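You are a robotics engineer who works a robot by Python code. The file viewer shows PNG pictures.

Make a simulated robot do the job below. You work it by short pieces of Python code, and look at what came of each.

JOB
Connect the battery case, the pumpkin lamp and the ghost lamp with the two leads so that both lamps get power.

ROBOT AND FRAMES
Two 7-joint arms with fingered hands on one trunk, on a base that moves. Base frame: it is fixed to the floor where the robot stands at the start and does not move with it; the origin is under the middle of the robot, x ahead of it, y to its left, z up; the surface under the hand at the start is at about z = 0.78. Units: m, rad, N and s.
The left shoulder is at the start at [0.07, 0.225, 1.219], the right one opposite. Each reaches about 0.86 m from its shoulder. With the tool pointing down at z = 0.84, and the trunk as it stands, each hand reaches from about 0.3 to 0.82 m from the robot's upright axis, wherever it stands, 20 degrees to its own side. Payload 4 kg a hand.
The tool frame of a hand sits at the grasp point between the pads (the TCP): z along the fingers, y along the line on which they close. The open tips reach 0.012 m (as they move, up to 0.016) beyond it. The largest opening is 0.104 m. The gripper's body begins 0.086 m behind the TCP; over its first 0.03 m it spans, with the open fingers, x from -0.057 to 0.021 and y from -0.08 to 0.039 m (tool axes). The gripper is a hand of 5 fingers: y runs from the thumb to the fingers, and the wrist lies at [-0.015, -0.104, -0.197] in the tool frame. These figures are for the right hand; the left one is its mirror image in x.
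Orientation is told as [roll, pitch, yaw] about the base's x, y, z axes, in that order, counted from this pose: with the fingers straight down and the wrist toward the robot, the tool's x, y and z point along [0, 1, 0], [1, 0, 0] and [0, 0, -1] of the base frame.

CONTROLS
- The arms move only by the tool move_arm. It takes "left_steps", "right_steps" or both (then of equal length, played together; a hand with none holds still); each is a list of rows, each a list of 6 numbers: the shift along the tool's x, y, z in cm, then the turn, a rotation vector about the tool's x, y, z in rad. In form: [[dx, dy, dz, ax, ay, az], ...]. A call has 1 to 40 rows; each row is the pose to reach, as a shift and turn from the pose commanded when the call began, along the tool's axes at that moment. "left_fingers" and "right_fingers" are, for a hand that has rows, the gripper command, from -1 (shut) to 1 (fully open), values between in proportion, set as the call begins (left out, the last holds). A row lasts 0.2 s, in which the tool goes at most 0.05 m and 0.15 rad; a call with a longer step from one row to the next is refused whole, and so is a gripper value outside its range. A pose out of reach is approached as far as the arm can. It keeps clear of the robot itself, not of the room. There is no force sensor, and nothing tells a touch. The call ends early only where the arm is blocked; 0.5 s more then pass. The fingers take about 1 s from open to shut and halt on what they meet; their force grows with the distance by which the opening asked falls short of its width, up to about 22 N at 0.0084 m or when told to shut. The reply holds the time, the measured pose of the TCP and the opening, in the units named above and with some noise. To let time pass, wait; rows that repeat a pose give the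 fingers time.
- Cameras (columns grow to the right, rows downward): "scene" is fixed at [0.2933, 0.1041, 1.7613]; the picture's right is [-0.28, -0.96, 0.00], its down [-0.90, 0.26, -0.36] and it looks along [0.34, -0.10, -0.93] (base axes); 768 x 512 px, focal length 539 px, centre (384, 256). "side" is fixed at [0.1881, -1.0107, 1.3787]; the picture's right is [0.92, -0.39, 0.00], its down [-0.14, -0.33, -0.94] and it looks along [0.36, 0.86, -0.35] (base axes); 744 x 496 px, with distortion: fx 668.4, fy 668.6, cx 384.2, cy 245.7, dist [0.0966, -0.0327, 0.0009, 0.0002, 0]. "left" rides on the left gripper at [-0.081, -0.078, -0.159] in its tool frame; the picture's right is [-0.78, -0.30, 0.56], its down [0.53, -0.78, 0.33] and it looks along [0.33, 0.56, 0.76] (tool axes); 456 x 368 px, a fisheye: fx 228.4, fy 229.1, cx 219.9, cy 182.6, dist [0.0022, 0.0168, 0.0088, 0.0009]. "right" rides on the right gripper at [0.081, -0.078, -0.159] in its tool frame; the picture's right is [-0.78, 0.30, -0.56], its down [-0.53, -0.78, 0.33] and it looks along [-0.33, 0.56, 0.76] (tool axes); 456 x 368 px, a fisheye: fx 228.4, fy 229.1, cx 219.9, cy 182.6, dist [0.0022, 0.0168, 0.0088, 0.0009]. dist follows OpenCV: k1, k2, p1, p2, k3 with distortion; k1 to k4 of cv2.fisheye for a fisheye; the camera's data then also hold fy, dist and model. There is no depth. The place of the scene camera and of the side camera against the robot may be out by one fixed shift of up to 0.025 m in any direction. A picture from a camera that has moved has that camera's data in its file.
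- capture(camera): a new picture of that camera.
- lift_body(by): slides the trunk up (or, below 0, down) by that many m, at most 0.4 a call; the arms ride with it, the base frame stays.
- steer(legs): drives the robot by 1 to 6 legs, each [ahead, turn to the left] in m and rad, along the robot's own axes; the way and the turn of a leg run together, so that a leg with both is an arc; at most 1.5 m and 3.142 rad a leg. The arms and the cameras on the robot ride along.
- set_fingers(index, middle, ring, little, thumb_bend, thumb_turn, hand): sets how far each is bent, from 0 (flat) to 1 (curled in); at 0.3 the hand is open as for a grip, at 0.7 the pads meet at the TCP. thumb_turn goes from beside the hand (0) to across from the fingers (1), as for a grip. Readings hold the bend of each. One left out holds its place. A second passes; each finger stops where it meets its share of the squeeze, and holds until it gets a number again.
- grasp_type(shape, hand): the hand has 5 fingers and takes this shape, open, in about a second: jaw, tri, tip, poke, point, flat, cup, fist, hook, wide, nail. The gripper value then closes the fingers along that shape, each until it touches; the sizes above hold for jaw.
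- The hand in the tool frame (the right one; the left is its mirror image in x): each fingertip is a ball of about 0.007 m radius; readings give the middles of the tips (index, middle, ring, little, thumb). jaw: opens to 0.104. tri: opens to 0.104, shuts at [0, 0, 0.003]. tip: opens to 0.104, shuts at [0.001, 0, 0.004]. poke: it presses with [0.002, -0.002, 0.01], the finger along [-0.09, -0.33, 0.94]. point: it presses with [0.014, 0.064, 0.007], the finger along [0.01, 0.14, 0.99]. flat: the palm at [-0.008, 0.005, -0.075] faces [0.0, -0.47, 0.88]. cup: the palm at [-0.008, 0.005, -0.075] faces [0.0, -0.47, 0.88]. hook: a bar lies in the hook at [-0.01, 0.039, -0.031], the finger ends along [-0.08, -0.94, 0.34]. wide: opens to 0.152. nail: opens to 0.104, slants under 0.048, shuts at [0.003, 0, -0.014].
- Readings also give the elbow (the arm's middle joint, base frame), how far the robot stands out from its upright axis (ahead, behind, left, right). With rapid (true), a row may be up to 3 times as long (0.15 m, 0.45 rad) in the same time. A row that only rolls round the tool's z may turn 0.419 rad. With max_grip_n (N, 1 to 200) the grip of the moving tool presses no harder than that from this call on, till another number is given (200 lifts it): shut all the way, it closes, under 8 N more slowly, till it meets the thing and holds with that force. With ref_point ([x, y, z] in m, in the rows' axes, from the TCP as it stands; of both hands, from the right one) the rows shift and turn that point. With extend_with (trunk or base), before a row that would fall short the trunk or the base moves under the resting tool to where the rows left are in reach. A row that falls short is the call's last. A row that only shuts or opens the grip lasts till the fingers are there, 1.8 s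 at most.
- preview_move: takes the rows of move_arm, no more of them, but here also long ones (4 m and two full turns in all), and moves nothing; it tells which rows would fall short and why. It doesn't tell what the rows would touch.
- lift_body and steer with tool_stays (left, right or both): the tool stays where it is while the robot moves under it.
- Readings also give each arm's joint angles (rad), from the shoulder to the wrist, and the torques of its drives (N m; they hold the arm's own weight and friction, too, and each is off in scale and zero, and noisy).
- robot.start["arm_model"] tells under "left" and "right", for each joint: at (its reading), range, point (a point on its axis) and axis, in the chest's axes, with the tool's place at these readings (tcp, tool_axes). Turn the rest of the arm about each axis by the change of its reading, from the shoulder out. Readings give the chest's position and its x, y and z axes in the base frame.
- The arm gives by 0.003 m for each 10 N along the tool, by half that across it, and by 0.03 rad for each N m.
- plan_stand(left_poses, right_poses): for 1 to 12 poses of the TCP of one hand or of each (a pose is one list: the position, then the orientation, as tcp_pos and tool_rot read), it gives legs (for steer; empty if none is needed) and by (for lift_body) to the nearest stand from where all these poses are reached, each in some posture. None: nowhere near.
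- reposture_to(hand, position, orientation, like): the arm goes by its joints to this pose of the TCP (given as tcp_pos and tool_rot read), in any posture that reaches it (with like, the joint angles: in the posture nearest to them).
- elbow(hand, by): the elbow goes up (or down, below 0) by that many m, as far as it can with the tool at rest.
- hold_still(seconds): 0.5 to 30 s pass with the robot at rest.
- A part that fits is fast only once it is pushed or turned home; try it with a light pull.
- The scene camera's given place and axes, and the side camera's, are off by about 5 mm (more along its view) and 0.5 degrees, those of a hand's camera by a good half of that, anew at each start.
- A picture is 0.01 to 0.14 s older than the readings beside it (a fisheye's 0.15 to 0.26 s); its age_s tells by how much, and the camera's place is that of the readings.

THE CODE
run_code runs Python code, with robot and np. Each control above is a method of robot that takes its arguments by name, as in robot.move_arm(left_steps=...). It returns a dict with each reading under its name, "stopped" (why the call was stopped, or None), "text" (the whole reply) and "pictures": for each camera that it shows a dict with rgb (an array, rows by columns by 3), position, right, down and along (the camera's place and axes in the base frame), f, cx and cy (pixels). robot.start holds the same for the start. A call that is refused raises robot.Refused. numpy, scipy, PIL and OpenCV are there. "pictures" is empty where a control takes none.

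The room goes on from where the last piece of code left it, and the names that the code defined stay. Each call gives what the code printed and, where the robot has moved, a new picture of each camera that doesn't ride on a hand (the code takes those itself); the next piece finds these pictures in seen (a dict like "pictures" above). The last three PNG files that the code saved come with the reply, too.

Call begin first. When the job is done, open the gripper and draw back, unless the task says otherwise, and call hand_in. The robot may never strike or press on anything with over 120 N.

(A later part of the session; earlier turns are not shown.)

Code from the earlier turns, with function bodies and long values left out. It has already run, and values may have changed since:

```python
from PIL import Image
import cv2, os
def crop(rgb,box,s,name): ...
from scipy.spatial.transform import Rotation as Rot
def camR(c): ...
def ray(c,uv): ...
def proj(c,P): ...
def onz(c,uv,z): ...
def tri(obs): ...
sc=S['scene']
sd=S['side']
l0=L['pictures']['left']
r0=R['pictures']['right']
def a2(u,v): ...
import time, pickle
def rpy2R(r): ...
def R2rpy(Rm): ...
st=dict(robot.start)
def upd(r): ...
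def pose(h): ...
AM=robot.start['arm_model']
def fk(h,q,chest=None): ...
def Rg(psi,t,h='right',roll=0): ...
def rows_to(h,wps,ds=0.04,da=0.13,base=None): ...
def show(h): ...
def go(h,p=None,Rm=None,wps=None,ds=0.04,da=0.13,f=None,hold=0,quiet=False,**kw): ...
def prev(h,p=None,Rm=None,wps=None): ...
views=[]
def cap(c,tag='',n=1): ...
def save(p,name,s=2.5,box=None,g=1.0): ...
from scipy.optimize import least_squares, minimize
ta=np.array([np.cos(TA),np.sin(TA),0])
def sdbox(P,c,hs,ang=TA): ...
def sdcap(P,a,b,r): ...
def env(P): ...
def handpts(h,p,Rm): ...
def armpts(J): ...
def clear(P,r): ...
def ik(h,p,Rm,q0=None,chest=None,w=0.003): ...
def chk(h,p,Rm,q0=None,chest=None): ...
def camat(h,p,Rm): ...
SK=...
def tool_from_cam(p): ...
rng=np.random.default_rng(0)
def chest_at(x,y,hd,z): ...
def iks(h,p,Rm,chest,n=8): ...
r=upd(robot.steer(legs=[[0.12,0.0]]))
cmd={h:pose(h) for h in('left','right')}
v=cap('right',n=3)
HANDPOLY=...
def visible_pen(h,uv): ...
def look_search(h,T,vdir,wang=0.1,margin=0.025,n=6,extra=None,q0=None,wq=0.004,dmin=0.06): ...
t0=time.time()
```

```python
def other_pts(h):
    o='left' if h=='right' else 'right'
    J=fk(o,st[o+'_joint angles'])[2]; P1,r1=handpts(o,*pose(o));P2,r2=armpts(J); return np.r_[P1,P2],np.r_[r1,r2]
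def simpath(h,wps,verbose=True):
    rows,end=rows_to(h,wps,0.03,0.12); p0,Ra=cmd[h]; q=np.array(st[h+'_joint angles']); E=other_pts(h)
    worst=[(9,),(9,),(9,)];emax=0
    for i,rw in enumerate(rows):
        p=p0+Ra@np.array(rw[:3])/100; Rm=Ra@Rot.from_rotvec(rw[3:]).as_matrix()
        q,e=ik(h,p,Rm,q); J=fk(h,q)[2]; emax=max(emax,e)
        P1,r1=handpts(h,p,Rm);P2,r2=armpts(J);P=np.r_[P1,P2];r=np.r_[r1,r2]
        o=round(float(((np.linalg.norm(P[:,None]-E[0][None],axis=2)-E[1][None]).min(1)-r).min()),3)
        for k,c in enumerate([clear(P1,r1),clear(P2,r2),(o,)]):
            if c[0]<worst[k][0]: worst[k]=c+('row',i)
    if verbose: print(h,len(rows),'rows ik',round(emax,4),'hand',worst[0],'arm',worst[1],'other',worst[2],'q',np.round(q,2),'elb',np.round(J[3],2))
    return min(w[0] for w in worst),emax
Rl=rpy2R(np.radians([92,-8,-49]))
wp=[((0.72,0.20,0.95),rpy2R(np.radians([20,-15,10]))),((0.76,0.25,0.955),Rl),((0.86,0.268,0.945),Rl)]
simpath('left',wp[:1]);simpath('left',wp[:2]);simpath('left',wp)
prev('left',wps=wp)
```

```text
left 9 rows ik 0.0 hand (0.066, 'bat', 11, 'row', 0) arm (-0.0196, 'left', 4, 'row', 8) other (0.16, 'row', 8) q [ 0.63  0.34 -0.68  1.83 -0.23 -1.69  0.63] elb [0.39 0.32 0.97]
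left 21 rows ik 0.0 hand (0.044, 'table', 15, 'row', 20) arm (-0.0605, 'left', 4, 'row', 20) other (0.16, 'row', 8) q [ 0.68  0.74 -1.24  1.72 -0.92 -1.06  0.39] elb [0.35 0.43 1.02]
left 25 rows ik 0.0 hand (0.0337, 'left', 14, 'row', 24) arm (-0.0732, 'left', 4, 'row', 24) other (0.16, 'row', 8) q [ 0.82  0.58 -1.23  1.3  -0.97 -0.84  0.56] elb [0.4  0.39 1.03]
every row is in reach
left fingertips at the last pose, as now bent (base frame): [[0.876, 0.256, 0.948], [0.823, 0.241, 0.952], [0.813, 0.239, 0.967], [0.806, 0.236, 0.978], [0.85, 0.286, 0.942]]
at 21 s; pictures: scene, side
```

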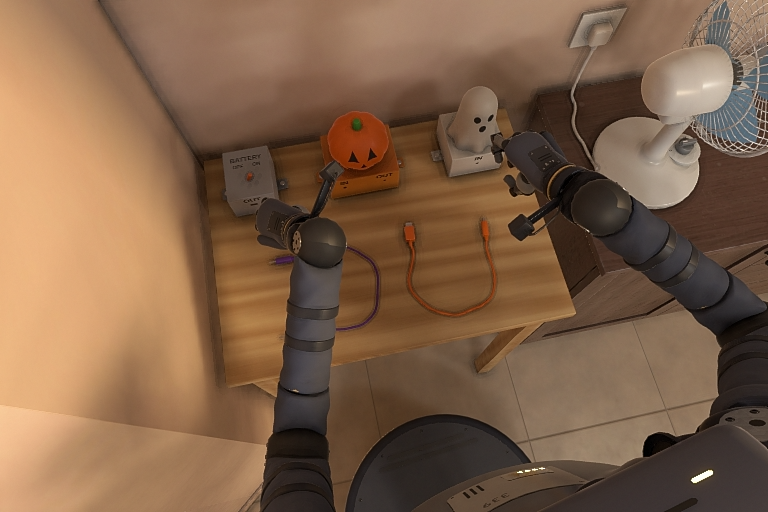

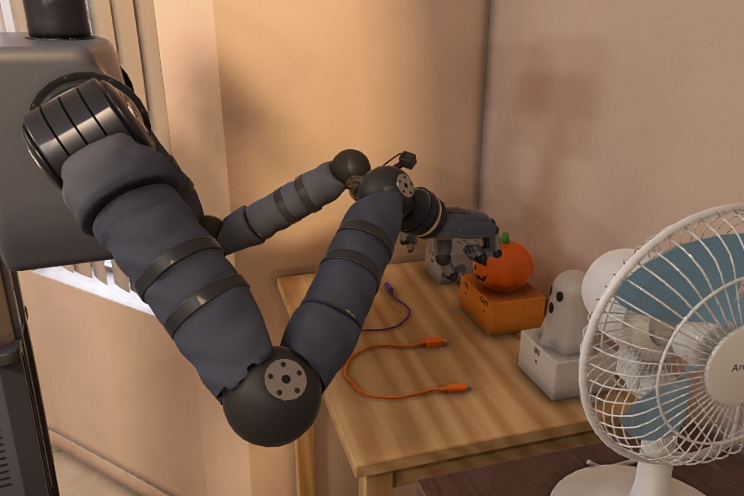

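```python
def zoom(v,uv,w=24,s=12,g=0.7,stretch=False,hgt=None):
    hgt=hgt or w
    M=np.array([[1/s,0,uv[0]-w+0.5/s],[0,1/s,uv[1]-hgt+0.5/s]])
    im=cv2.warpAffine(np.asarray(v['rgb'],np.float32),M,(int(2*w*s),int(2*hgt*s)),flags=cv2.INTER_CUBIC|cv2.WARP_INVERSE_MAP)
    im=np.clip(im,0,255)
    if stretch: im=(im-im.min())/(im.max()-im.min())*255
    return (255*(im/255)**g).astype(np.uint8)
def mosaic(ims,name,nc=3):
    h=max(i.shape[0] for i in ims);w=max(i.shape[1] for i in ims);nr=(len(ims)+nc-1)//nc
    out=np.zeros((nr*h,min(nc,len(ims))*w,3),np.uint8)
    for k,i in enumerate(ims): out[k//nc*h:k//nc*h+i.shape[0],k%nc*w:k%nc*w+i.shape[1]]=i
    Image.fromarray(out).save(name)
mosaic([zoom(v,proj(v,SK['bat']),16,14,0.6,True) for v in views[:6]],'a.png')
for sd_ in range(2):
    resR=look_search('right',SK['bat'],-ta,wang=0.06,n=5,q0=[0.9,-0.2,-1.3,0.6,-1.2,-0.7,0.5],wq=0.002)
```

```text
0.0037 q [ 0.94 -0.25 -1.29  0.61 -1.2  -0.87  1.15] p [0.87  0.098 0.953] [-76. -35.  59.] cam [0.7   0.154 0.875] d 0.135 ang 39 cl 0.025 [32. 42.] elb [ 0.44 -0.12  1.04]
0.0055 q [ 0.98 -0.27 -1.08  0.54 -0.68 -0.46  0.66] p [0.885 0.114 0.89 ] [-52. -21.  57.] cam [0.692 0.14  0.893] d 0.155 ang 44 cl 0.025 [111.  76.] elb [ 0.45 -0.12  1.05]
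0.0036 q [ 0.96 -0.25 -1.43  0.62 -1.22 -0.95  1.19] p [0.859 0.11  0.968] [-85. -34.  66.] cam [0.697 0.154 0.868] d 0.135 ang 37 cl 0.042 [30. 44.] elb [ 0.45 -0.13  1.04]
0.0038 q [ 0.96 -0.25 -1.34  0.63 -1.27 -0.83  1.06] p [0.865 0.123 0.976] [-86. -28.  68.] cam [0.7   0.151 0.877] d 0.137 ang 40 cl 0.054 [34. 39.] elb [ 0.45 -0.12  1.04]
0.0053 q [ 1.03 -0.17 -1.67  0.79 -1.82 -0.73  1.04] p [0.77  0.236 1.009] [-120.    5.  102.] cam [0.694 0.127 0.867] d 0.152 ang 44 cl 0.049 [20. 60.] elb [ 0.46 -0.15  1.05]
0.0037 q [ 0.94 -0.25 -1.29  0.61 -1.2  -0.87  1.15] p [0.87  0.098 0.953] [-76. -35.  59.] cam [0.7   0.154 0.875] d 0.135 ang 39 cl 0.025 [32. 42.] elb [ 0.44 -0.12  1.04]
0.0352 q [ 1.31 -0.04 -2.31  0.75 -1.2  -0.99  0.51] p [0.86  0.079 1.028] [-149.   28.   70.] cam [ 0.795 -0.06   0.908] d 0.288 ang 92 cl 0.014 [359.  42.] elb [ 0.5  -0.2   1.12]
0.0054 q [ 0.79 -0.2  -0.96  0.76 -1.5  -0.65  1.39] p [0.864 0.103 0.936] [-59. -46.  55.] cam [0.682 0.152 0.888] d 0.156 ang 38 cl 0.025 [ 20. 123.] elb [ 0.42 -0.14  1.  ]
0.0038 q [ 0.92 -0.25 -1.24  0.63 -1.22 -0.85  1.1 ] p [0.87  0.097 0.953] [-76. -34.  58.] cam [0.7   0.152 0.877] d 0.137 ang 40 cl 0.025 [34. 39.] elb [ 0.44 -0.13  1.03]
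0.0043 q [ 0.98 -0.18 -1.5   0.72 -1.07 -0.99  1.23] p [0.859 0.094 0.957] [-78. -38.  61.] cam [0.692 0.148 0.873] d 0.144 ang 38 cl 0.025 [27. 48.] elb [ 0.45 -0.15  1.04]
at 21 s; pictures: a.png
```

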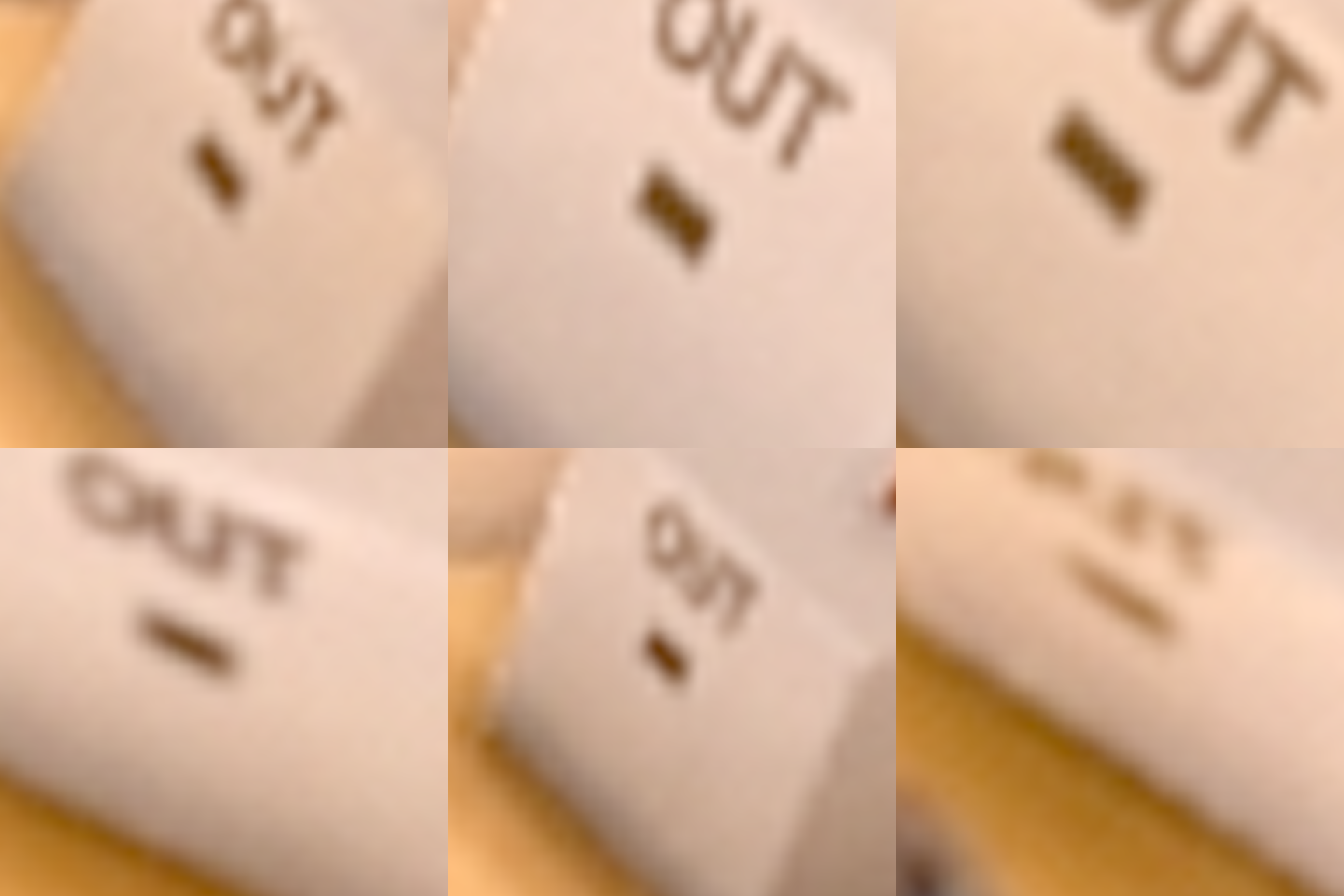

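```python
for p,Rm in [((0.62,0.24,1.06),Rg(-35,25,'left')),((0.66,0.26,1.10),Rg(-35,45,'left')),((0.66,0.26,1.15),Rg(-30,60,'left')),((0.70,0.27,1.12),Rg(-25,50,'left')),((0.70,0.27,1.2),Rg(-25,75,'left'))]:
    simpath('left',[(p,Rm)])
wpR=[((0.72,-0.02,0.98),rpy2R(np.radians([-40,-30,35]))),((0.80,0.12,0.97),rpy2R(np.radians([-85,-34,66]))),((0.85,0.11,0.968),None)]
simpath('right',wpR)
```

```text
left 8 rows ik 0.0001 hand (0.0361, 'left', 6, 'row', 7) arm (0.043, 'left', 4, 'row', 4) other (0.193, 'row', 0) q [ 0.53 -0.31  0.1   2.31 -0.63 -1.96  0.54] elb [0.36 0.13 0.96]
left 9 rows ik 0.0 hand (0.0053, 'left', 6, 'row', 8) arm (0.0199, 'left', 4, 'row', 8) other (0.198, 'row', 0) q [ 0.49  0.21  0.03  2.32  0.03 -1.86  1.22] elb [0.36 0.29 0.94]
left 10 rows ik 0.0 hand (0.0089, 'left', 5, 'row', 9) arm (0.0291, 'left', 4, 'row', 9) other (0.197, 'row', 0) q [ 0.49  0.16  0.07  2.4  -0.01 -1.75  1.36] elb [0.36 0.28 0.94]
left 9 rows ik 0.0 hand (0.0024, 'left', 5, 'row', 8) arm (0.0236, 'left', 4, 'row', 8) other (0.197, 'row', 0) q [ 0.57  0.16 -0.03  2.21 -0.16 -1.79  1.34] elb [0.38 0.28 0.96]
left 11 rows ik 0.0 hand (-0.0001, 'left', 5, 'row', 10) arm (0.0355, 'left', 4, 'row', 10) other (0.197, 'row', 0) q [ 0.53  0.12  0.06  2.31 -0.09 -1.5   1.51] elb [0.37 0.27 0.95]
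right 15 rows ik 0.0 hand (0.0438, 'pump', 14, 'row', 14) arm (0.1013, 'table', 10, 'row', 14) other (-0.044, 'row', 12) q [ 0.94 -0.21 -1.41  0.71 -1.22 -0.95  1.13] elb [ 0.45 -0.14  1.03]
at 21 s; pictures: none, as the robot has not moved
```

```python
simpath('left',[((0.62,0.22,1.08),Rg(-35,35,'left'))])
go('left',(0.67,0.19,1.0),Rg(-35,30,'left'),ds=0.03); chk('left',*pose('left'))
if clear(*armpts(fk('left',st['left_joint angles'])[2]))[0]>0.03:
    go('left',(0.62,0.22,1.08),Rg(-35,35,'left'),ds=0.03); chk('left',*pose('left'))
wpR=[((0.70,-0.05,0.98),rpy2R(np.radians([-40,-30,35]))),((0.78,0.10,0.96),rpy2R(np.radians([-85,-34,62])))]
simpath('right',wpR); prev('right',wps=wpR)
```

```text
left 8 rows ik 0.0001 hand (0.0517, 'left', 6, 'row', 7) arm (0.0474, 'left', 4, 'row', 5) other (0.192, 'row', 0) q [ 0.49 -0.25  0.04  2.39 -0.49 -1.96  0.74] elb [0.36 0.15 0.95]
left pos [0.6696 0.1915 0.9994] err mm [-0.4  1.5 -0.6] rot err [-0.001  0.002  0.   ] gap 0.0279 elbow [0.3481, 0.3047, 0.9391] q [0.466, 0.265, -0.368, 2.152, -0.12, -1.883, 1.428]
left ik err 0.0 q [ 0.46  0.27 -0.37  2.15 -0.12 -1.88  1.43] elb [0.3483 0.3047 0.9406] hand (0.0777, 'left', 6) arm (0.0206, 'left', 4)
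right 12 rows ik 0.0 hand (0.0452, 'table', 15, 'row', 11) arm (0.0933, 'table', 10, 'row', 11) other (0.036, 'row', 11) q [ 0.79 -0.1  -1.38  1.07 -1.2  -1.13  0.86] elb [ 0.42 -0.17  0.99]
every row is in reach
right fingertips at the last pose, as now bent (base frame): [[0.775, 0.12, 0.969], [0.734, 0.112, 0.968], [0.722, 0.105, 0.98], [0.714, 0.101, 0.989], [0.76, 0.094, 0.949]]
at 22 s; pictures: scene, side
```

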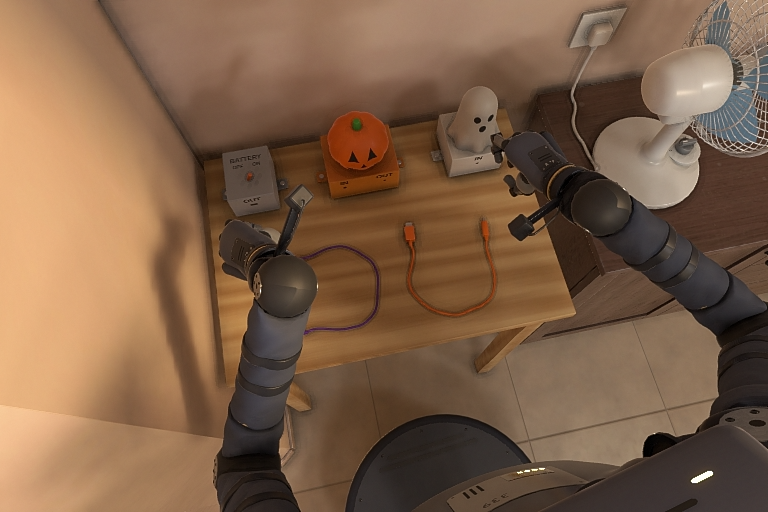

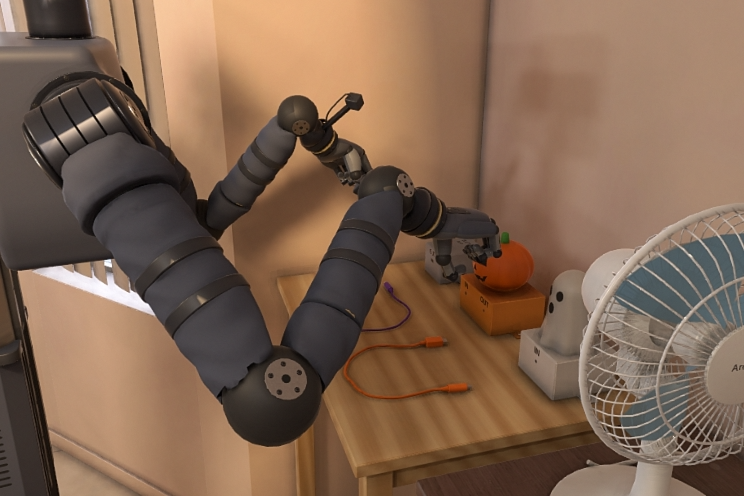

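```python
upd(robot.elbow(hand='left',by=-0.04)); show('left')
go('left',(0.66,0.21,1.07),Rg(-35,42,'left'),ds=0.03); chk('left',*pose('left'))
upd(robot.elbow(hand='left',by=-0.04)); show('left'); chk('left',*pose('left'))
m,e=simpath('right',wpR)
if m>0.03:
    go('right',wps=wpR,hold=1); chk('right',*pose('right'))
    v=cap('right',n=6); save(v,'a.png'); mosaic([zoom(v,proj(v,SK['bat']),16,20,0.6,True)],'b.png')
```

```text
left pos [0.6697 0.1916 0.9992] err mm [-0.3  1.6 -0.8] rot err [-0.003  0.004  0.   ] gap 0.0279 elbow [0.3359, 0.2459, 0.9234] q [0.407, 0.077, -0.237, 2.152, -0.281, -1.84, 1.213]
left pos [0.663  0.2096 1.0707] err mm [ 3.  -0.4  0.7] rot err [0.    0.004 0.002] gap 0.0279 elbow [0.3544, 0.2988, 0.9416] q [0.476, 0.237, -0.202, 2.304, -0.063, -1.874, 1.388]
left ik err 0.0 q [ 0.48  0.24 -0.2   2.3  -0.06 -1.87  1.39] elb [0.3548 0.298  0.942 ] hand (0.0561, 'left', 6) arm (0.0194, 'left', 4)
left pos [0.6613 0.2089 1.071 ] err mm [ 1.3 -1.1  1. ] rot err [ 0.001 -0.003  0.002] gap 0.0279 elbow [0.3486, 0.2685, 0.9322] q [0.454, 0.147, -0.148, 2.307, -0.127, -1.854, 1.29]
left ik err 0.0 q [ 0.46  0.15 -0.15  2.31 -0.13 -1.86  1.29] elb [0.3507 0.27   0.9338] hand (0.0571, 'left', 6) arm (0.0394, 'left', 4)
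right 12 rows ik 0.0 hand (0.0452, 'table', 15, 'row', 11) arm (0.0933, 'table', 10, 'row', 11) other (0.081, 'row', 11) q [ 0.79 -0.1  -1.38  1.07 -1.2  -1.13  0.86] elb [ 0.42 -0.17  0.99]
right pos [0.7806 0.0996 0.9601] err mm [ 0.6 -0.4  0.1] rot err [ 0.002  0.002 -0.001] gap 0.0216 elbow [0.4312, -0.1754, 0.9996] q [0.824, -0.093, -1.433, 1.066, -1.154, -1.159, 0.881]
right ik err 0.0 q [ 0.82 -0.09 -1.43  1.07 -1.15 -1.16  0.88] elb [ 0.4302 -0.1748  0.9984] hand (0.0456, 'table', 15) arm (0.0937, 'table', 10)
at 28 s; pictures: scene, side, a.png, b.png
```

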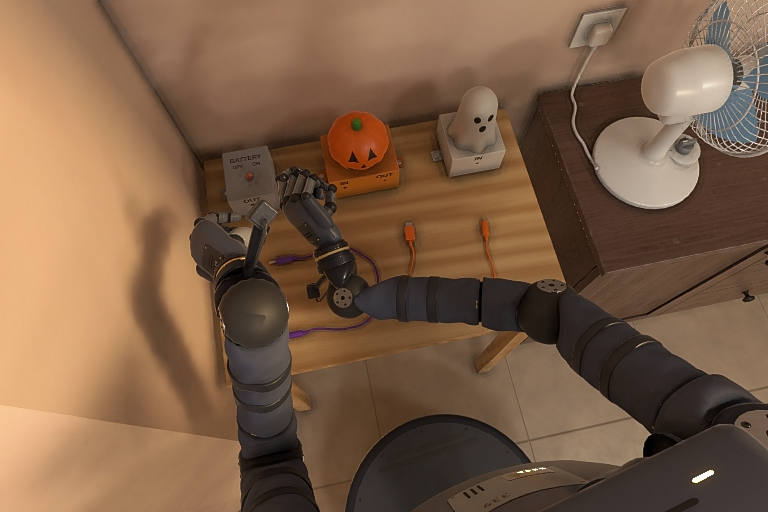

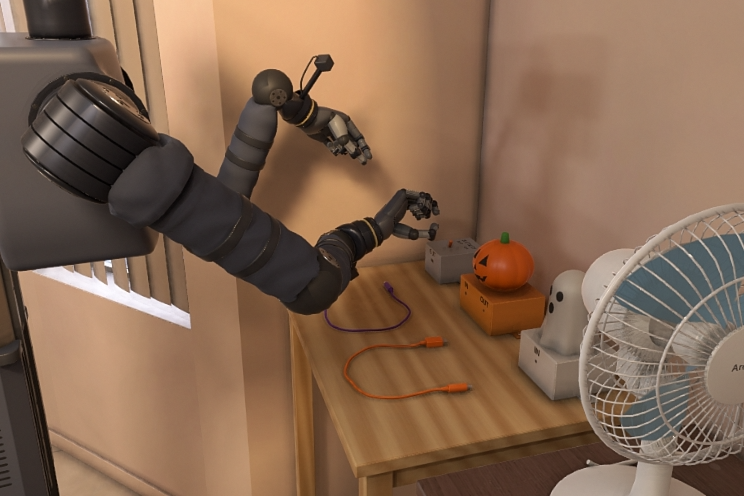

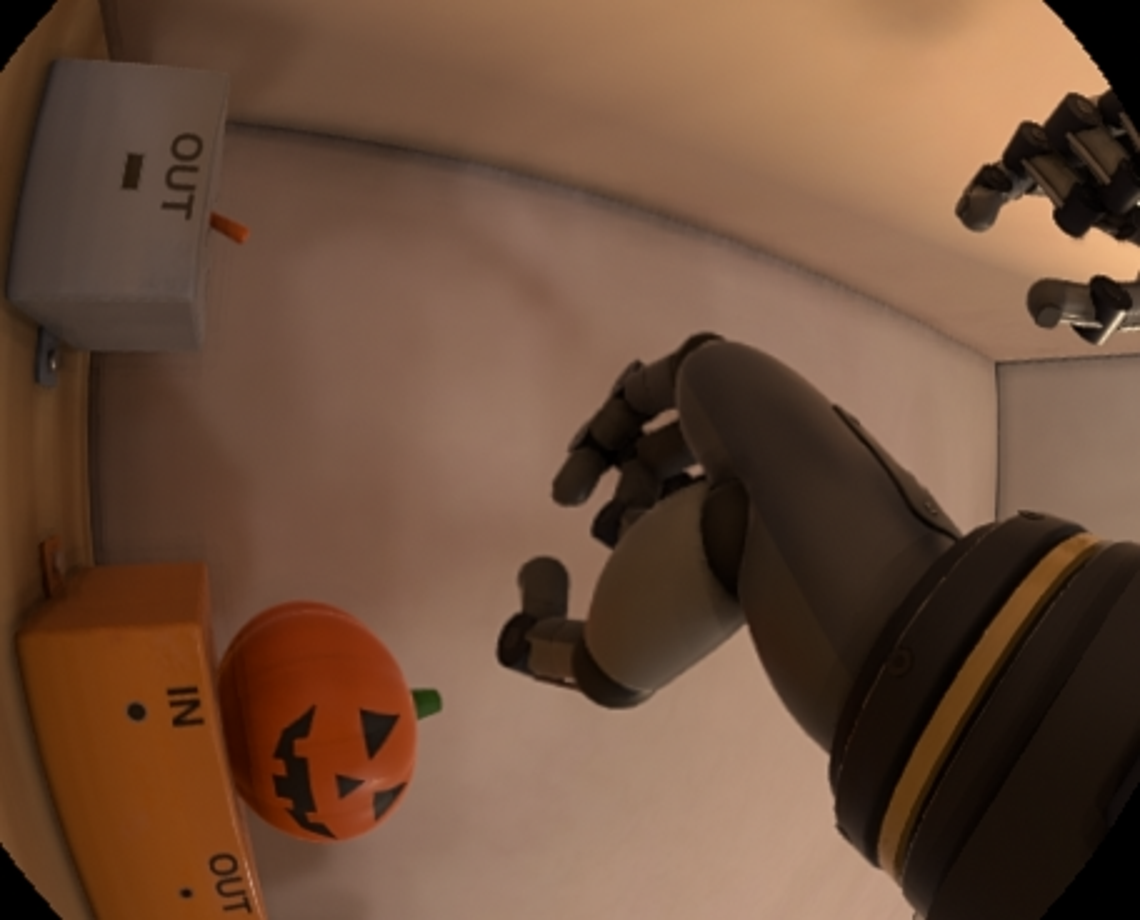

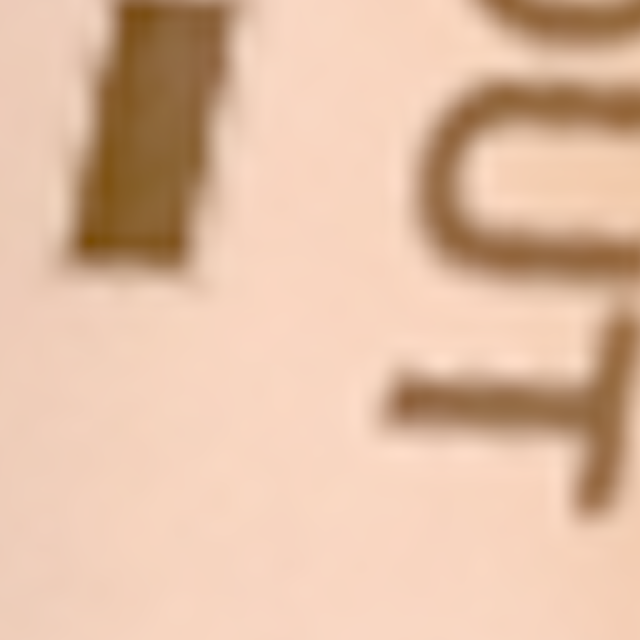

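```python
Rq=rpy2R(np.radians([-80,-27,66]))
w=[((0.845,0.135,0.945),Rq)]
m,e=simpath('right',w)
if m>0.025 and e<0.002:
    go('right',wps=w,ds=0.025,hold=1); v=cap('right',n=8); print(v['position']); save(v,'a.png')
w=[((0.74,0.06,0.95),Rq),((0.75,-0.06,0.94),rpy2R(np.radians([-75,-30,55])))]
m,e=simpath('right',w)
if m>0.025 and e<0.002:
    go('right',wps=w,hold=1); v=cap('right',n=4); print(v['position']); save(v,'b.png')
w=[((0.74,-0.21,0.93),rpy2R(np.radians([-60,-30,45])))]
m,e=simpath('right',w)
if m>0.025 and e<0.002:
    go('right',wps=w,hold=1); v=cap('right',n=4); print(v['position']); save(v,'c.png')
```

```text
right 3 rows ik 0.0 hand (0.0459, 'table', 15, 'row', 0) arm (0.0974, 'table', 10, 'row', 0) other (0.089, 'row', 0) q [ 0.94 -0.23 -1.43  0.72 -1.08 -0.86  0.99] elb [ 0.45 -0.13  1.03]
right pos [0.8453 0.1348 0.9465] err mm [ 0.3 -0.2  1.5] rot err [-0.002  0.002  0.001] gap 0.0216 elbow [0.4491, -0.1306, 1.042] q [0.97, -0.225, -1.489, 0.721, -1.025, -0.881, 1.0]
[0.6707 0.1614 0.8628]
right 10 rows ik 0.0 hand (0.0498, 'table', 15, 'row', 0) arm (0.1073, 'table', 10, 'row', 0) other (0.096, 'row', 2) q [ 0.78  0.4  -1.43  1.63 -0.92 -1.18  0.77] elb [ 0.41 -0.34  1.  ]
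right pos [ 0.7496 -0.0598  0.9395] err mm [-0.4  0.2 -0.5] rot err [ 0.003  0.001 -0.001] gap 0.0216 elbow [0.4111, -0.3348, 0.9972] q [0.775, 0.401, -1.422, 1.634, -0.925, -1.183, 0.766]
[0.5774 0.0003 0.8696]
right 6 rows ik 0.0 hand (0.0348, 'ghost', 11, 'row', 5) arm (0.0977, 'fan', 4, 'row', 5) other (0.23, 'row', 0) q [ 0.74  0.81 -1.33  1.86 -0.71 -1.03  0.92] elb [ 0.36 -0.45  1.05]
right pos [ 0.7392 -0.2107  0.9304] err mm [-0.8 -0.7  0.4] rot err [ 0.004 -0.    -0.001] gap 0.0216 elbow [0.3528, -0.4508, 1.0469] q [0.754, 0.817, -1.337, 1.869, -0.703, -1.033, 0.929]
[ 0.5624 -0.1356  0.9007]
at 33 s; pictures: scene, side, a.png, b.png, c.png
```

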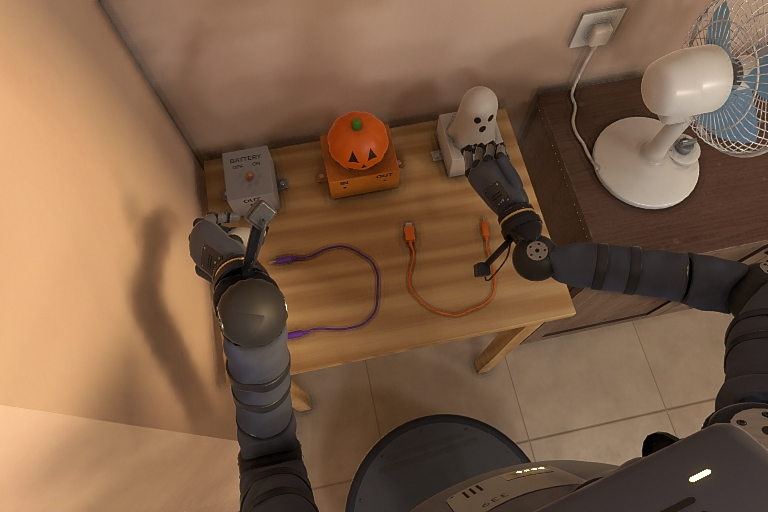

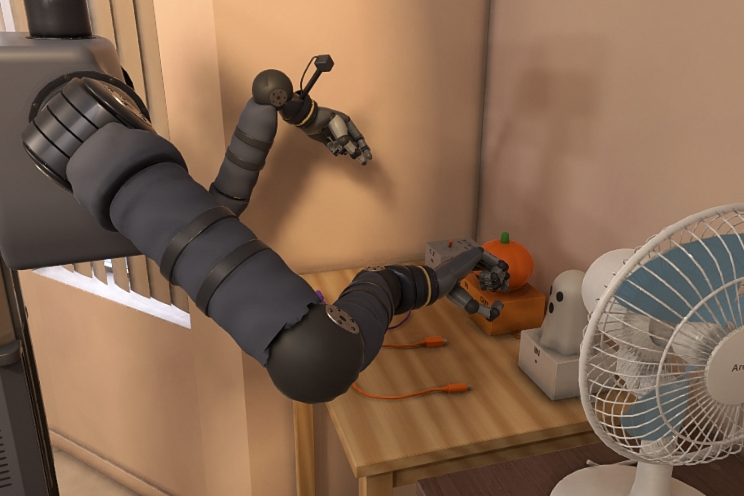

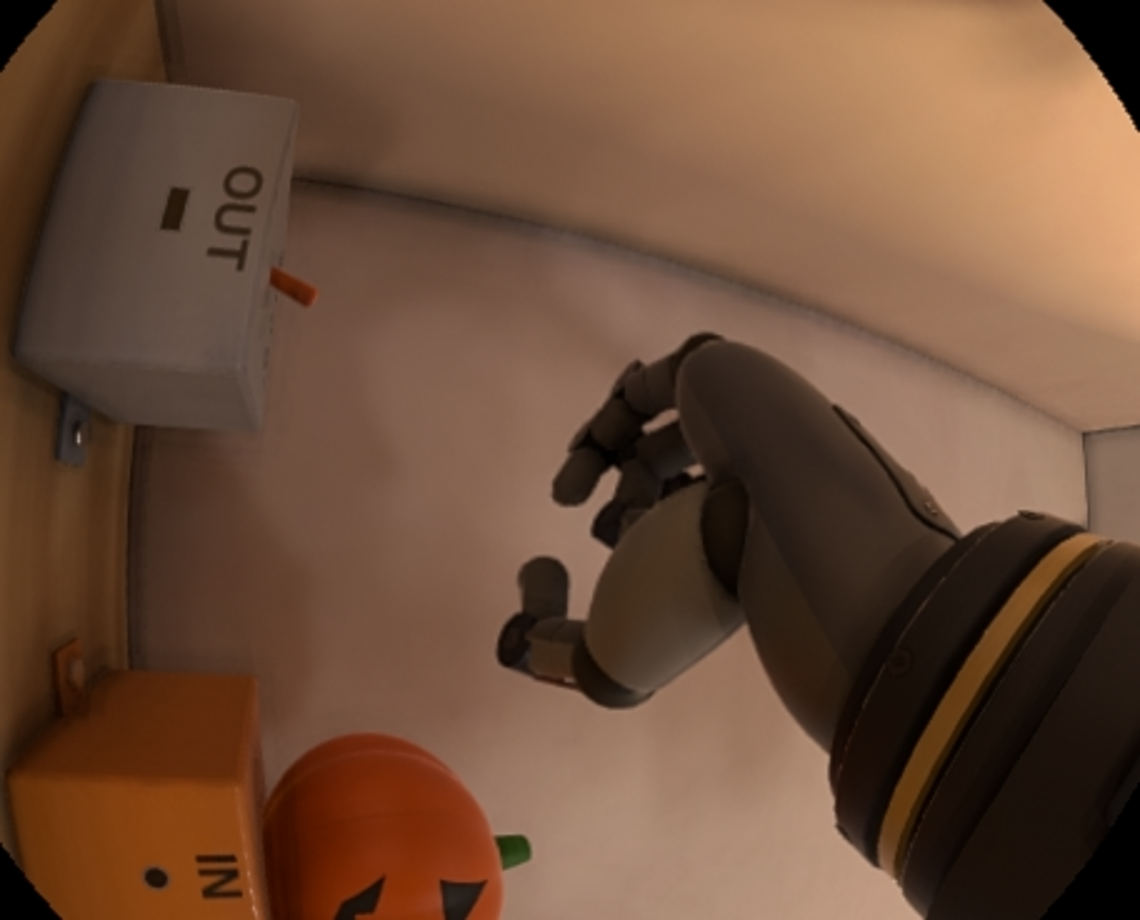

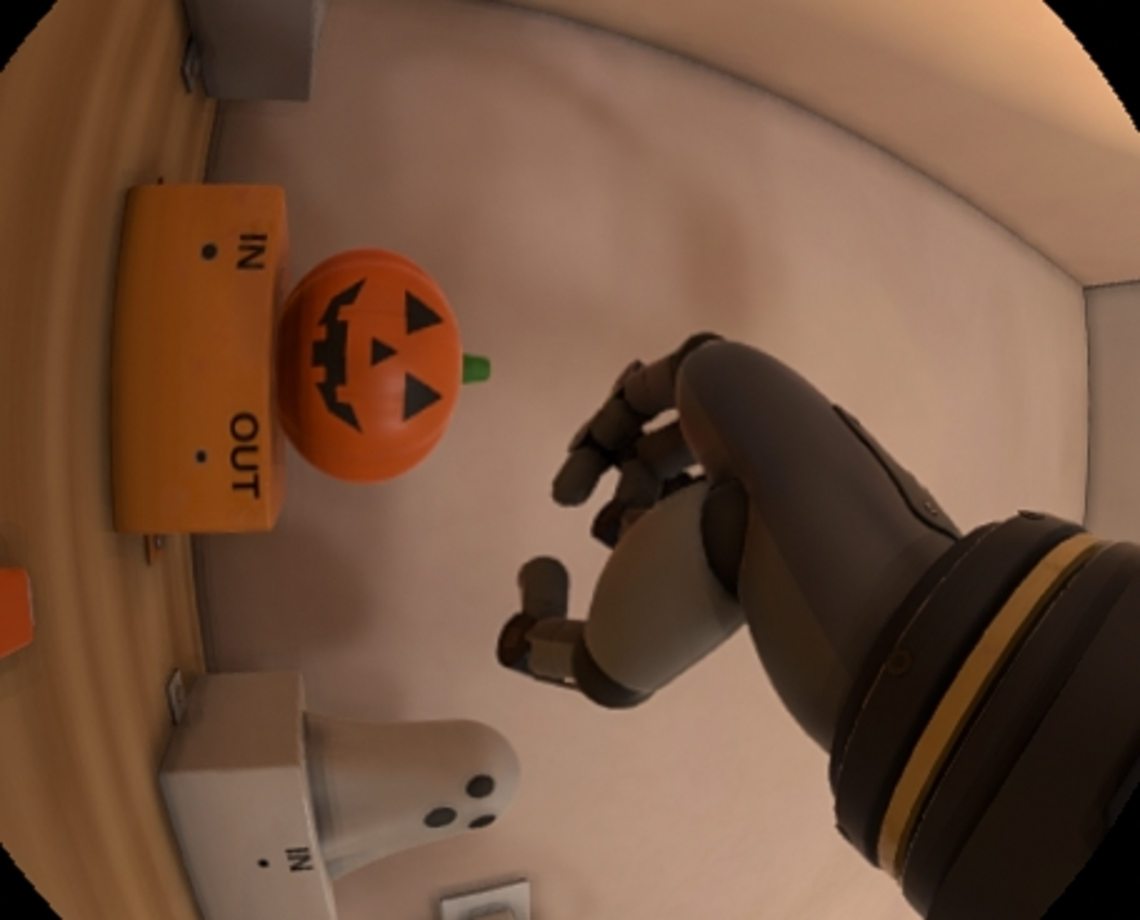

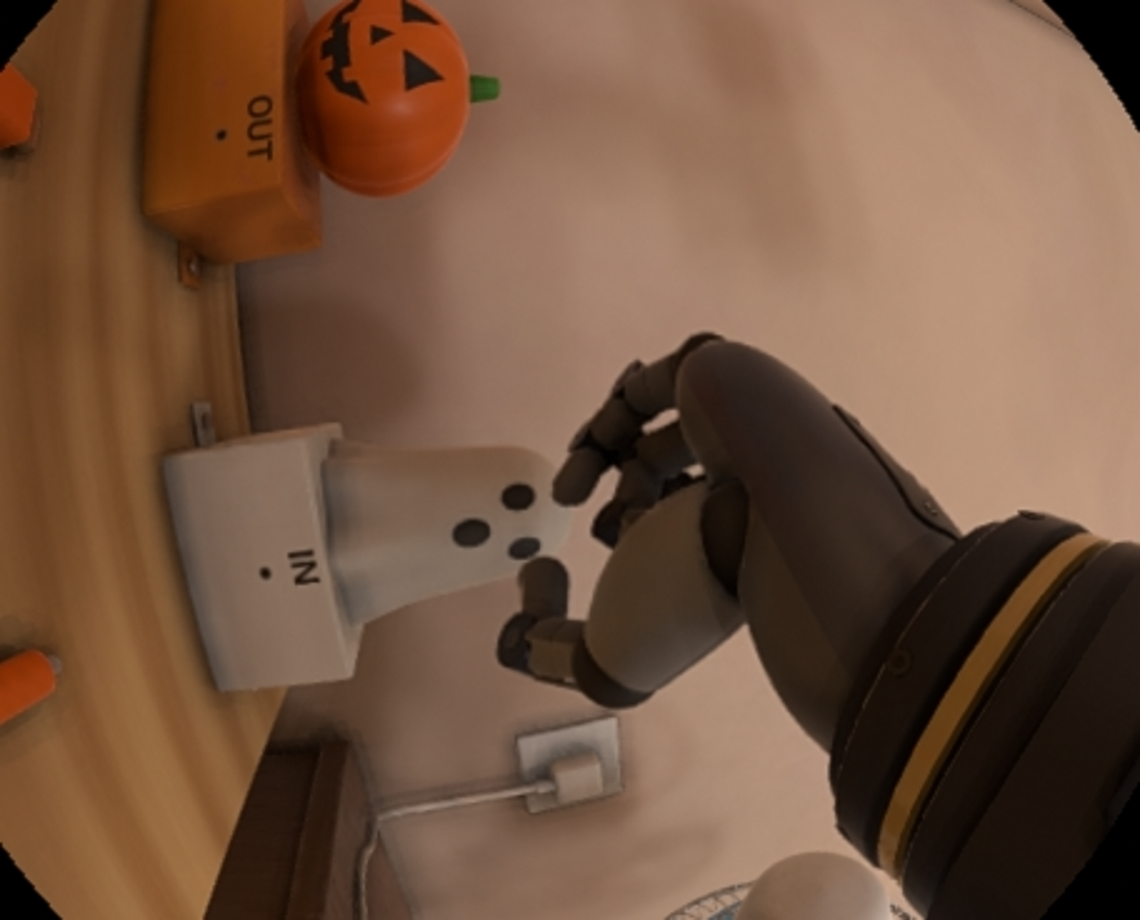

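```python
for p,c in ((l0,'left'),(r0,'right')):
    q=dict(p,cam=c,tag='start',tcp=(np.array(robot.start[c+'_tcp_pos']),rpy2R(robot.start[c+'_tool_rot']))); q['rgb']=np.asarray(p['rgb'],np.float32); q['id']=len(views); views.append(q)
vsc=cap('scene',n=6); vsd=cap('side',n=6)
print([(v['id'],v['cam']) for v in views])
def blob(v,uv,rad=5,ks=21):
    g=np.asarray(v['rgb'],np.float32)[...,0]
    H,W=g.shape
    if not(6<uv[0]<W-6 and 6<uv[1]<H-6): return None
    bg=cv2.morphologyEx(cv2.GaussianBlur(g,(0,0),0.7),cv2.MORPH_CLOSE,cv2.getStructuringElement(cv2.MORPH_ELLIPSE,(ks,ks)))
    d=np.clip(1-g/np.maximum(bg,1),0,1)
    yy,xx=np.mgrid[:H,:W]; dd=np.hypot(xx-uv[0],yy-uv[1])
    sc_=np.where(dd<rad,d*(1-0.5*dd/rad),0); j,i=np.unravel_index(sc_.argmax(),d.shape); pk=d[j,i]
    if pk<0.2: return None
    n,lab=cv2.connectedComponents((d>0.6*pk).astype(np.uint8)); m=(lab==lab[j,i])
    if m.sum()>ks*ks*1.2: return None
    md=cv2.dilate(m.astype(np.uint8),np.ones((3,3)))>0
    w=np.where(md,np.clip(d-0.25*pk,0,0.6*pk),0)
    return np.array([(w*xx).sum(),(w*yy).sum()])/w.sum(),int(m.sum()),pk
V=views
k=2.5
man={'bat':{1:(123,213),2:(300,381),7:(133,171),8:(175,209)},
 'pin':{1:(327,399),7:(136,712),8:(156,878),9:(209,251)},
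 'pout':{1:(447,499),2:(657,718),9:(201,457),10:(222,135)},
 'gin':{1:(715,703),9:(263,863),10:(265,573),6:(454,581)},
 'peL':{1:(468,283),7:(378,729),9:(420,314),0:(538,335)},
 'peR':{1:(525,329),9:(419,397),10:(419,72),0:(574,379)},
 'pn':{1:(468,336),7:(349,786),9:(381,352),10:(380,34)},
 'geL':{9:(481,786),10:(518,497),4:(591,370)},
 'gm':{9:(440,817),10:(471,533),4:(581,403)},
 'geR':{9:(482,821),10:(524,548)}}
F={}
for n,o in man.items():
    F[n],res=tri([(V[i],np.array(uv)/k-0.5) for i,uv in o.items()]); print(n,F[n],res)
```

```text
[(0, 'right'), (1, 'right'), (2, 'right'), (3, 'left'), (4, 'right'), (5, 'left'), (6, 'right'), (7, 'right'), (8, 'right'), (9, 'right'), (10, 'right'), (11, 'left'), (12, 'right'), (13, 'scene'), (14, 'side')]
bat [0.8328 0.2335 0.8197] [array([0.7, 2. ]), array([-1.2,  0.9]), array([ 1.3, -0.4]), array([ 4.2, -1.4])]
pin [0.8108 0.05   0.8205] [array([-1.8,  2.5]), array([ 1.6, -0.5]), array([ 1.9, -1.8]), array([0.7, 0.9])]
pout [ 0.807  -0.0297  0.8213] [array([-1. ,  1.3]), array([-1.7,  0.6]), array([ 2.3, -0. ]), array([1.5, 1. ])]
gin [ 0.79   -0.2188  0.8208] [array([-1.7,  1.2]), array([ 1.5, -1.2]), array([1. , 0.1]), array([0.4, 0.8])]
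peL [0.8193 0.0273 0.9109] [array([-1.9,  0.9]), array([ 1.7, -2.8]), array([1.7, 0.6]), array([0.3, 2.2])]
peR [ 0.818  -0.0064  0.9106] [array([-2.5,  0.3]), array([ 1.1, -0.9]), array([1.5, 1.2]), array([0.3, 1.1])]
pn [0.8061 0.0102 0.8928] [array([-2. ,  2.1]), array([ 1. , -1.2]), array([1.1, 0.6]), array([0.7, 0.6])]
geL [ 0.8138 -0.2072  0.936 ] [array([ 0.4, -0.8]), array([ 0.2, -0.4]), array([0.1, 0.9])]
gm [ 0.8083 -0.2192  0.9119] [array([ 0.6, -1. ]), array([ 0.1, -0.3]), array([0., 1.])]
geR [ 0.8102 -0.2316  0.9349] [array([ 0.4, -0.1]), array([-0.4,  0.2])]
at 33 s; pictures: none, as the robot has not moved
```

```python
PRE={0,1,2,3,4,11,12}
OBS={}
def detect(v,c=None,rad=7,names=None):
    c=c or v; o={}
    for n,P in F.items():
        if names and n not in names: continue
        uv=proj(c,P)
        if v['cam'] in HANDPOLY and cv2.pointPolygonTest(HANDPOLY[v['cam']].astype(np.float32),(float(uv[0]),float(uv[1])),True)>-3: continue
        if np.hypot(uv[0]-220,uv[1]-183)>250 and v['cam'] in HANDPOLY: continue
        b=blob(v,uv,rad,ks=25 if n[:2] in('pe','ge','gm') else 19)
        if b is not None: o[n]=b[0]
    return o
for v in V[:13]: OBS[v['id']]=detect(v)
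def corr(v,x):
    c=dict(v); M=camR(v); M2=M@Rot.from_rotvec(x[3:]).as_matrix()
    c.update(position=v['position']+M@x[:3],right=M2[:,0],down=M2[:,1],along=M2[:,2]); return c
a2=lambda u,v:(200+u/4-0.5,70+v/4-0.5)
OBS[13]={n:blob(V[13],uv,3,13)[0] for n,uv in dict(pin=a2(580,470),pout=a2(739,441),peL=a2(613,352),peR=a2(688,340),pn=a2(656,384),geL=a2(1109,201),geR=a2(1162,192),gm=a2(1129,235)).items()}
V[13]['rgb']=np.asarray(sc['rgb'],np.float32); V[14]['rgb']=np.asarray(sd['rgb'],np.float32)
OBS[13]={n:blob(V[13],uv,3,13)[0] for n,uv in dict(bat=a2(216,538),gin=a2(1108,373),pin=a2(580,470),pout=a2(739,441),peL=a2(613,352),peR=a2(688,340),pn=a2(656,384),geL=a2(1109,201),geR=a2(1162,192),gm=a2(1129,235)).items()}
a3=lambda u,v:(400+u/3.5-0.5,200+v/3.5-0.5)
OBS[14]={n:blob(V[14],uv,3,13)[0] for n,uv in dict(bat=a3(112,212),gin=a3(476,565),pin=a3(230,327),pout=a3(293,387),peR=a3(295,216),geR=a3(558,338),gm=a3(529,377)).items()}
ims=[]
for v in V[:13]:
    im=np.ascontiguousarray(np.clip(v['rgb'],0,255).astype(np.uint8))
    for n,uv in OBS[v['id']].items(): cv2.circle(im,(int(round(uv[0])),int(round(uv[1]))),5,(0,255,0),1)
    cv2.putText(im,str(v['id']),(5,20),0,0.7,(255,255,255),2); ims.append(im)
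mosaic(ims,'a.png',4)
def BA():
    global HE,VC,F,BS
    names=list(F); ids=[i for i in OBS if len(OBS[i])]; cams=['left','right','scene','side']
    def unpack(x):
        P={n:x[3*i:3*i+3] for i,n in enumerate(names)}; o=3*len(names)
        he={c:x[o+6*i:o+6*i+6] for i,c in enumerate(cams)}; o+=24
        vc={j:x[o+6*i:o+6*i+6] for i,j in enumerate(ids)}; o+=6*len(ids)
        return P,he,vc,x[o:o+3]
    def cam_(j,he,vc,bs):
        c=corr(V[j],he[V[j]['cam']]+vc[j])
        if j in PRE:
            Rz=Rot.from_euler('z',bs[2]).as_matrix()
            c.update(position=Rz@c['position']+np.r_[bs[:2],0],right=Rz@c['right'],down=Rz@c['down'],along=Rz@c['along'])
        return c
    def f(x,rep=False):
        P,he,vc,bs=unpack(x); r=[]
        for j in ids:
            c=cam_(j,he,vc,bs); ns=list(OBS[j]); e=proj(c,[P[n] for n in ns]).reshape(-1,2)-np.array([OBS[j][n] for n in ns])
            if rep: print(j,V[j]['cam'],np.round(vc[j]*1000,1),{n:np.round(a,1).tolist() for n,a in zip(ns,e) if np.abs(a).max()>0.45},len(ns),round(float(np.median(np.abs(e))),2))
            e=e/np.array([0.15 if n in('bat','pin','pout','gin') else 0.25 for n in ns])[:,None]
            m=np.linalg.norm(e,axis=1,keepdims=True)+1e-9; e=e*np.sqrt(4*np.log1p(m*m/4))/m
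            r+=list(e.ravel())
            s=np.array([0.0007]*3+[0.0017]*3) if V[j]['cam'] in('left','right') else np.full(6,1e-5)
            r+=list(vc[j]/s)
        for c in cams: r+=list(he[c]/(np.array([0.003]*3+[0.006]*3) if c in('left','right') else np.array([0.02]*3+[0.01]*3)))
        r+=list(bs/np.array([0.003,0.003,0.003]))
        return np.array(r)
    x0=np.r_[np.concatenate([F[n] for n in names]),np.concatenate([HE[c] for c in cams]),np.zeros(6*len(ids)+3)]
    s=least_squares(f,x0,x_scale=0.001,max_nfev=40)
    F,HE,VC,BS=unpack(s.x); f(s.x,True)
    cov=np.linalg.inv(s.jac.T@s.jac); sdv=unpack(np.sqrt(np.diag(cov)))
    for n in names: print(n,F[n],np.round(sdv[0][n]*1000,1))
    for c in cams: print(c,np.round(HE[c]*1000,1),np.round(sdv[1][c]*1000,1))
    print('base',BS,'cost',s.cost)
HE={c:np.zeros(6) for c in['left','right','scene','side']}
BA()
```

```text
0 right [-0.   0.9  0.4 -3.3  1.2 -1.8] {} 5 0.07
1 right [-0.7 -0.4  0.1  0.4 -0.7  0.8] {} 7 0.03
2 right [-0.5 -0.  -0.3  0.2 -1.4 -1.4] {} 2 0.04
3 left [-0.  -0.3 -0.5  0.2  0.8  0.1] {} 6 0.07
4 right [ 0.6 -0.2 -0.3  1.1  0.6  1.4] {} 7 0.03
5 left [ 0.2  0.3  0.5 -0.7  0.3 -0. ] {'bat': [-0.8, 5.9], 'pout': [-4.7, 5.0]} 6 0.17
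6 right [-0.  -0.   0.6  0.1  0.3 -0.1] {} 7 0.04
7 right [-0.1  0.3  0.8  0.8  0.6 -2.2] {'peL': [0.3, -0.5]} 6 0.07
8 right [ 0.9 -0.2 -0.1 -0.9  1.2  1.3] {} 3 0.04
9 right [-0.3  0.2  0.   1.1 -0.1 -0.5] {} 9 0.05
10 right [-0.1 -0.2 -1.  -0.3 -1.3  2.5] {} 6 0.11
11 left [-0.1 -0.1  0.   0.2 -0.4  0.3] {'pout': [1.8, 5.0], 'gin': [-0.3, 5.7]} 7 0.07
12 right [ 0.2 -0.1 -0.1  0.6  0.2 -0. ] {'pout': [-6.7, 2.3], 'gin': [-4.0, 3.4]} 9 0.05
13 scene [-0. -0.  0.  0. -0.  0.] {} 10 0.05
14 side [ 0. -0.  0.  0. -0.  0.] {} 7 0.03
bat [0.8243 0.2227 0.8223] [1.  0.9 0.7]
pin [0.8094 0.0443 0.8218] [1.  0.9 0.7]
pout [ 0.8028 -0.0351  0.8214] [1.  0.9 0.7]
gin [ 0.7867 -0.2237  0.821 ] [1.1 1.  0.9]
peL [0.815  0.021  0.9098] [1.  0.9 0.7]
peR [ 0.812  -0.0132  0.9098] [1.  0.9 0.7]
pn [0.8037 0.0047 0.8927] [1.  0.9 0.7]
geL [ 0.8112 -0.2136  0.9362] [1.1 1.1 0.9]
gm [ 0.8055 -0.2254  0.9124] [1.1 1.  0.9]
geR [ 0.8092 -0.2383  0.9362] [1.1 1.1 0.9]
left [ 1.5 -1.5  0.1 -3.8  8.6  4.8] [1.1 1.2 1.1 2.2 2.8 2.4]
right [ 0.2  5.7  0.4 -2.1  7.6  0.8] [0.9 0.9 0.9 1.6 2.  1.7]
scene [-11.2  -4.5   1.8   3.9  -0.5   3.2] [3.6 4.2 2.1 4.  3.3 1.8]
side [11.8 -0.7 19.6  0.7 -4.1  1.9] [3.8 3.7 4.  2.4 2.6 4.5]
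base [ 0.0001 -0.0003 -0.0002] cost 108.72244162716188
at 33 s; pictures: a.png
```

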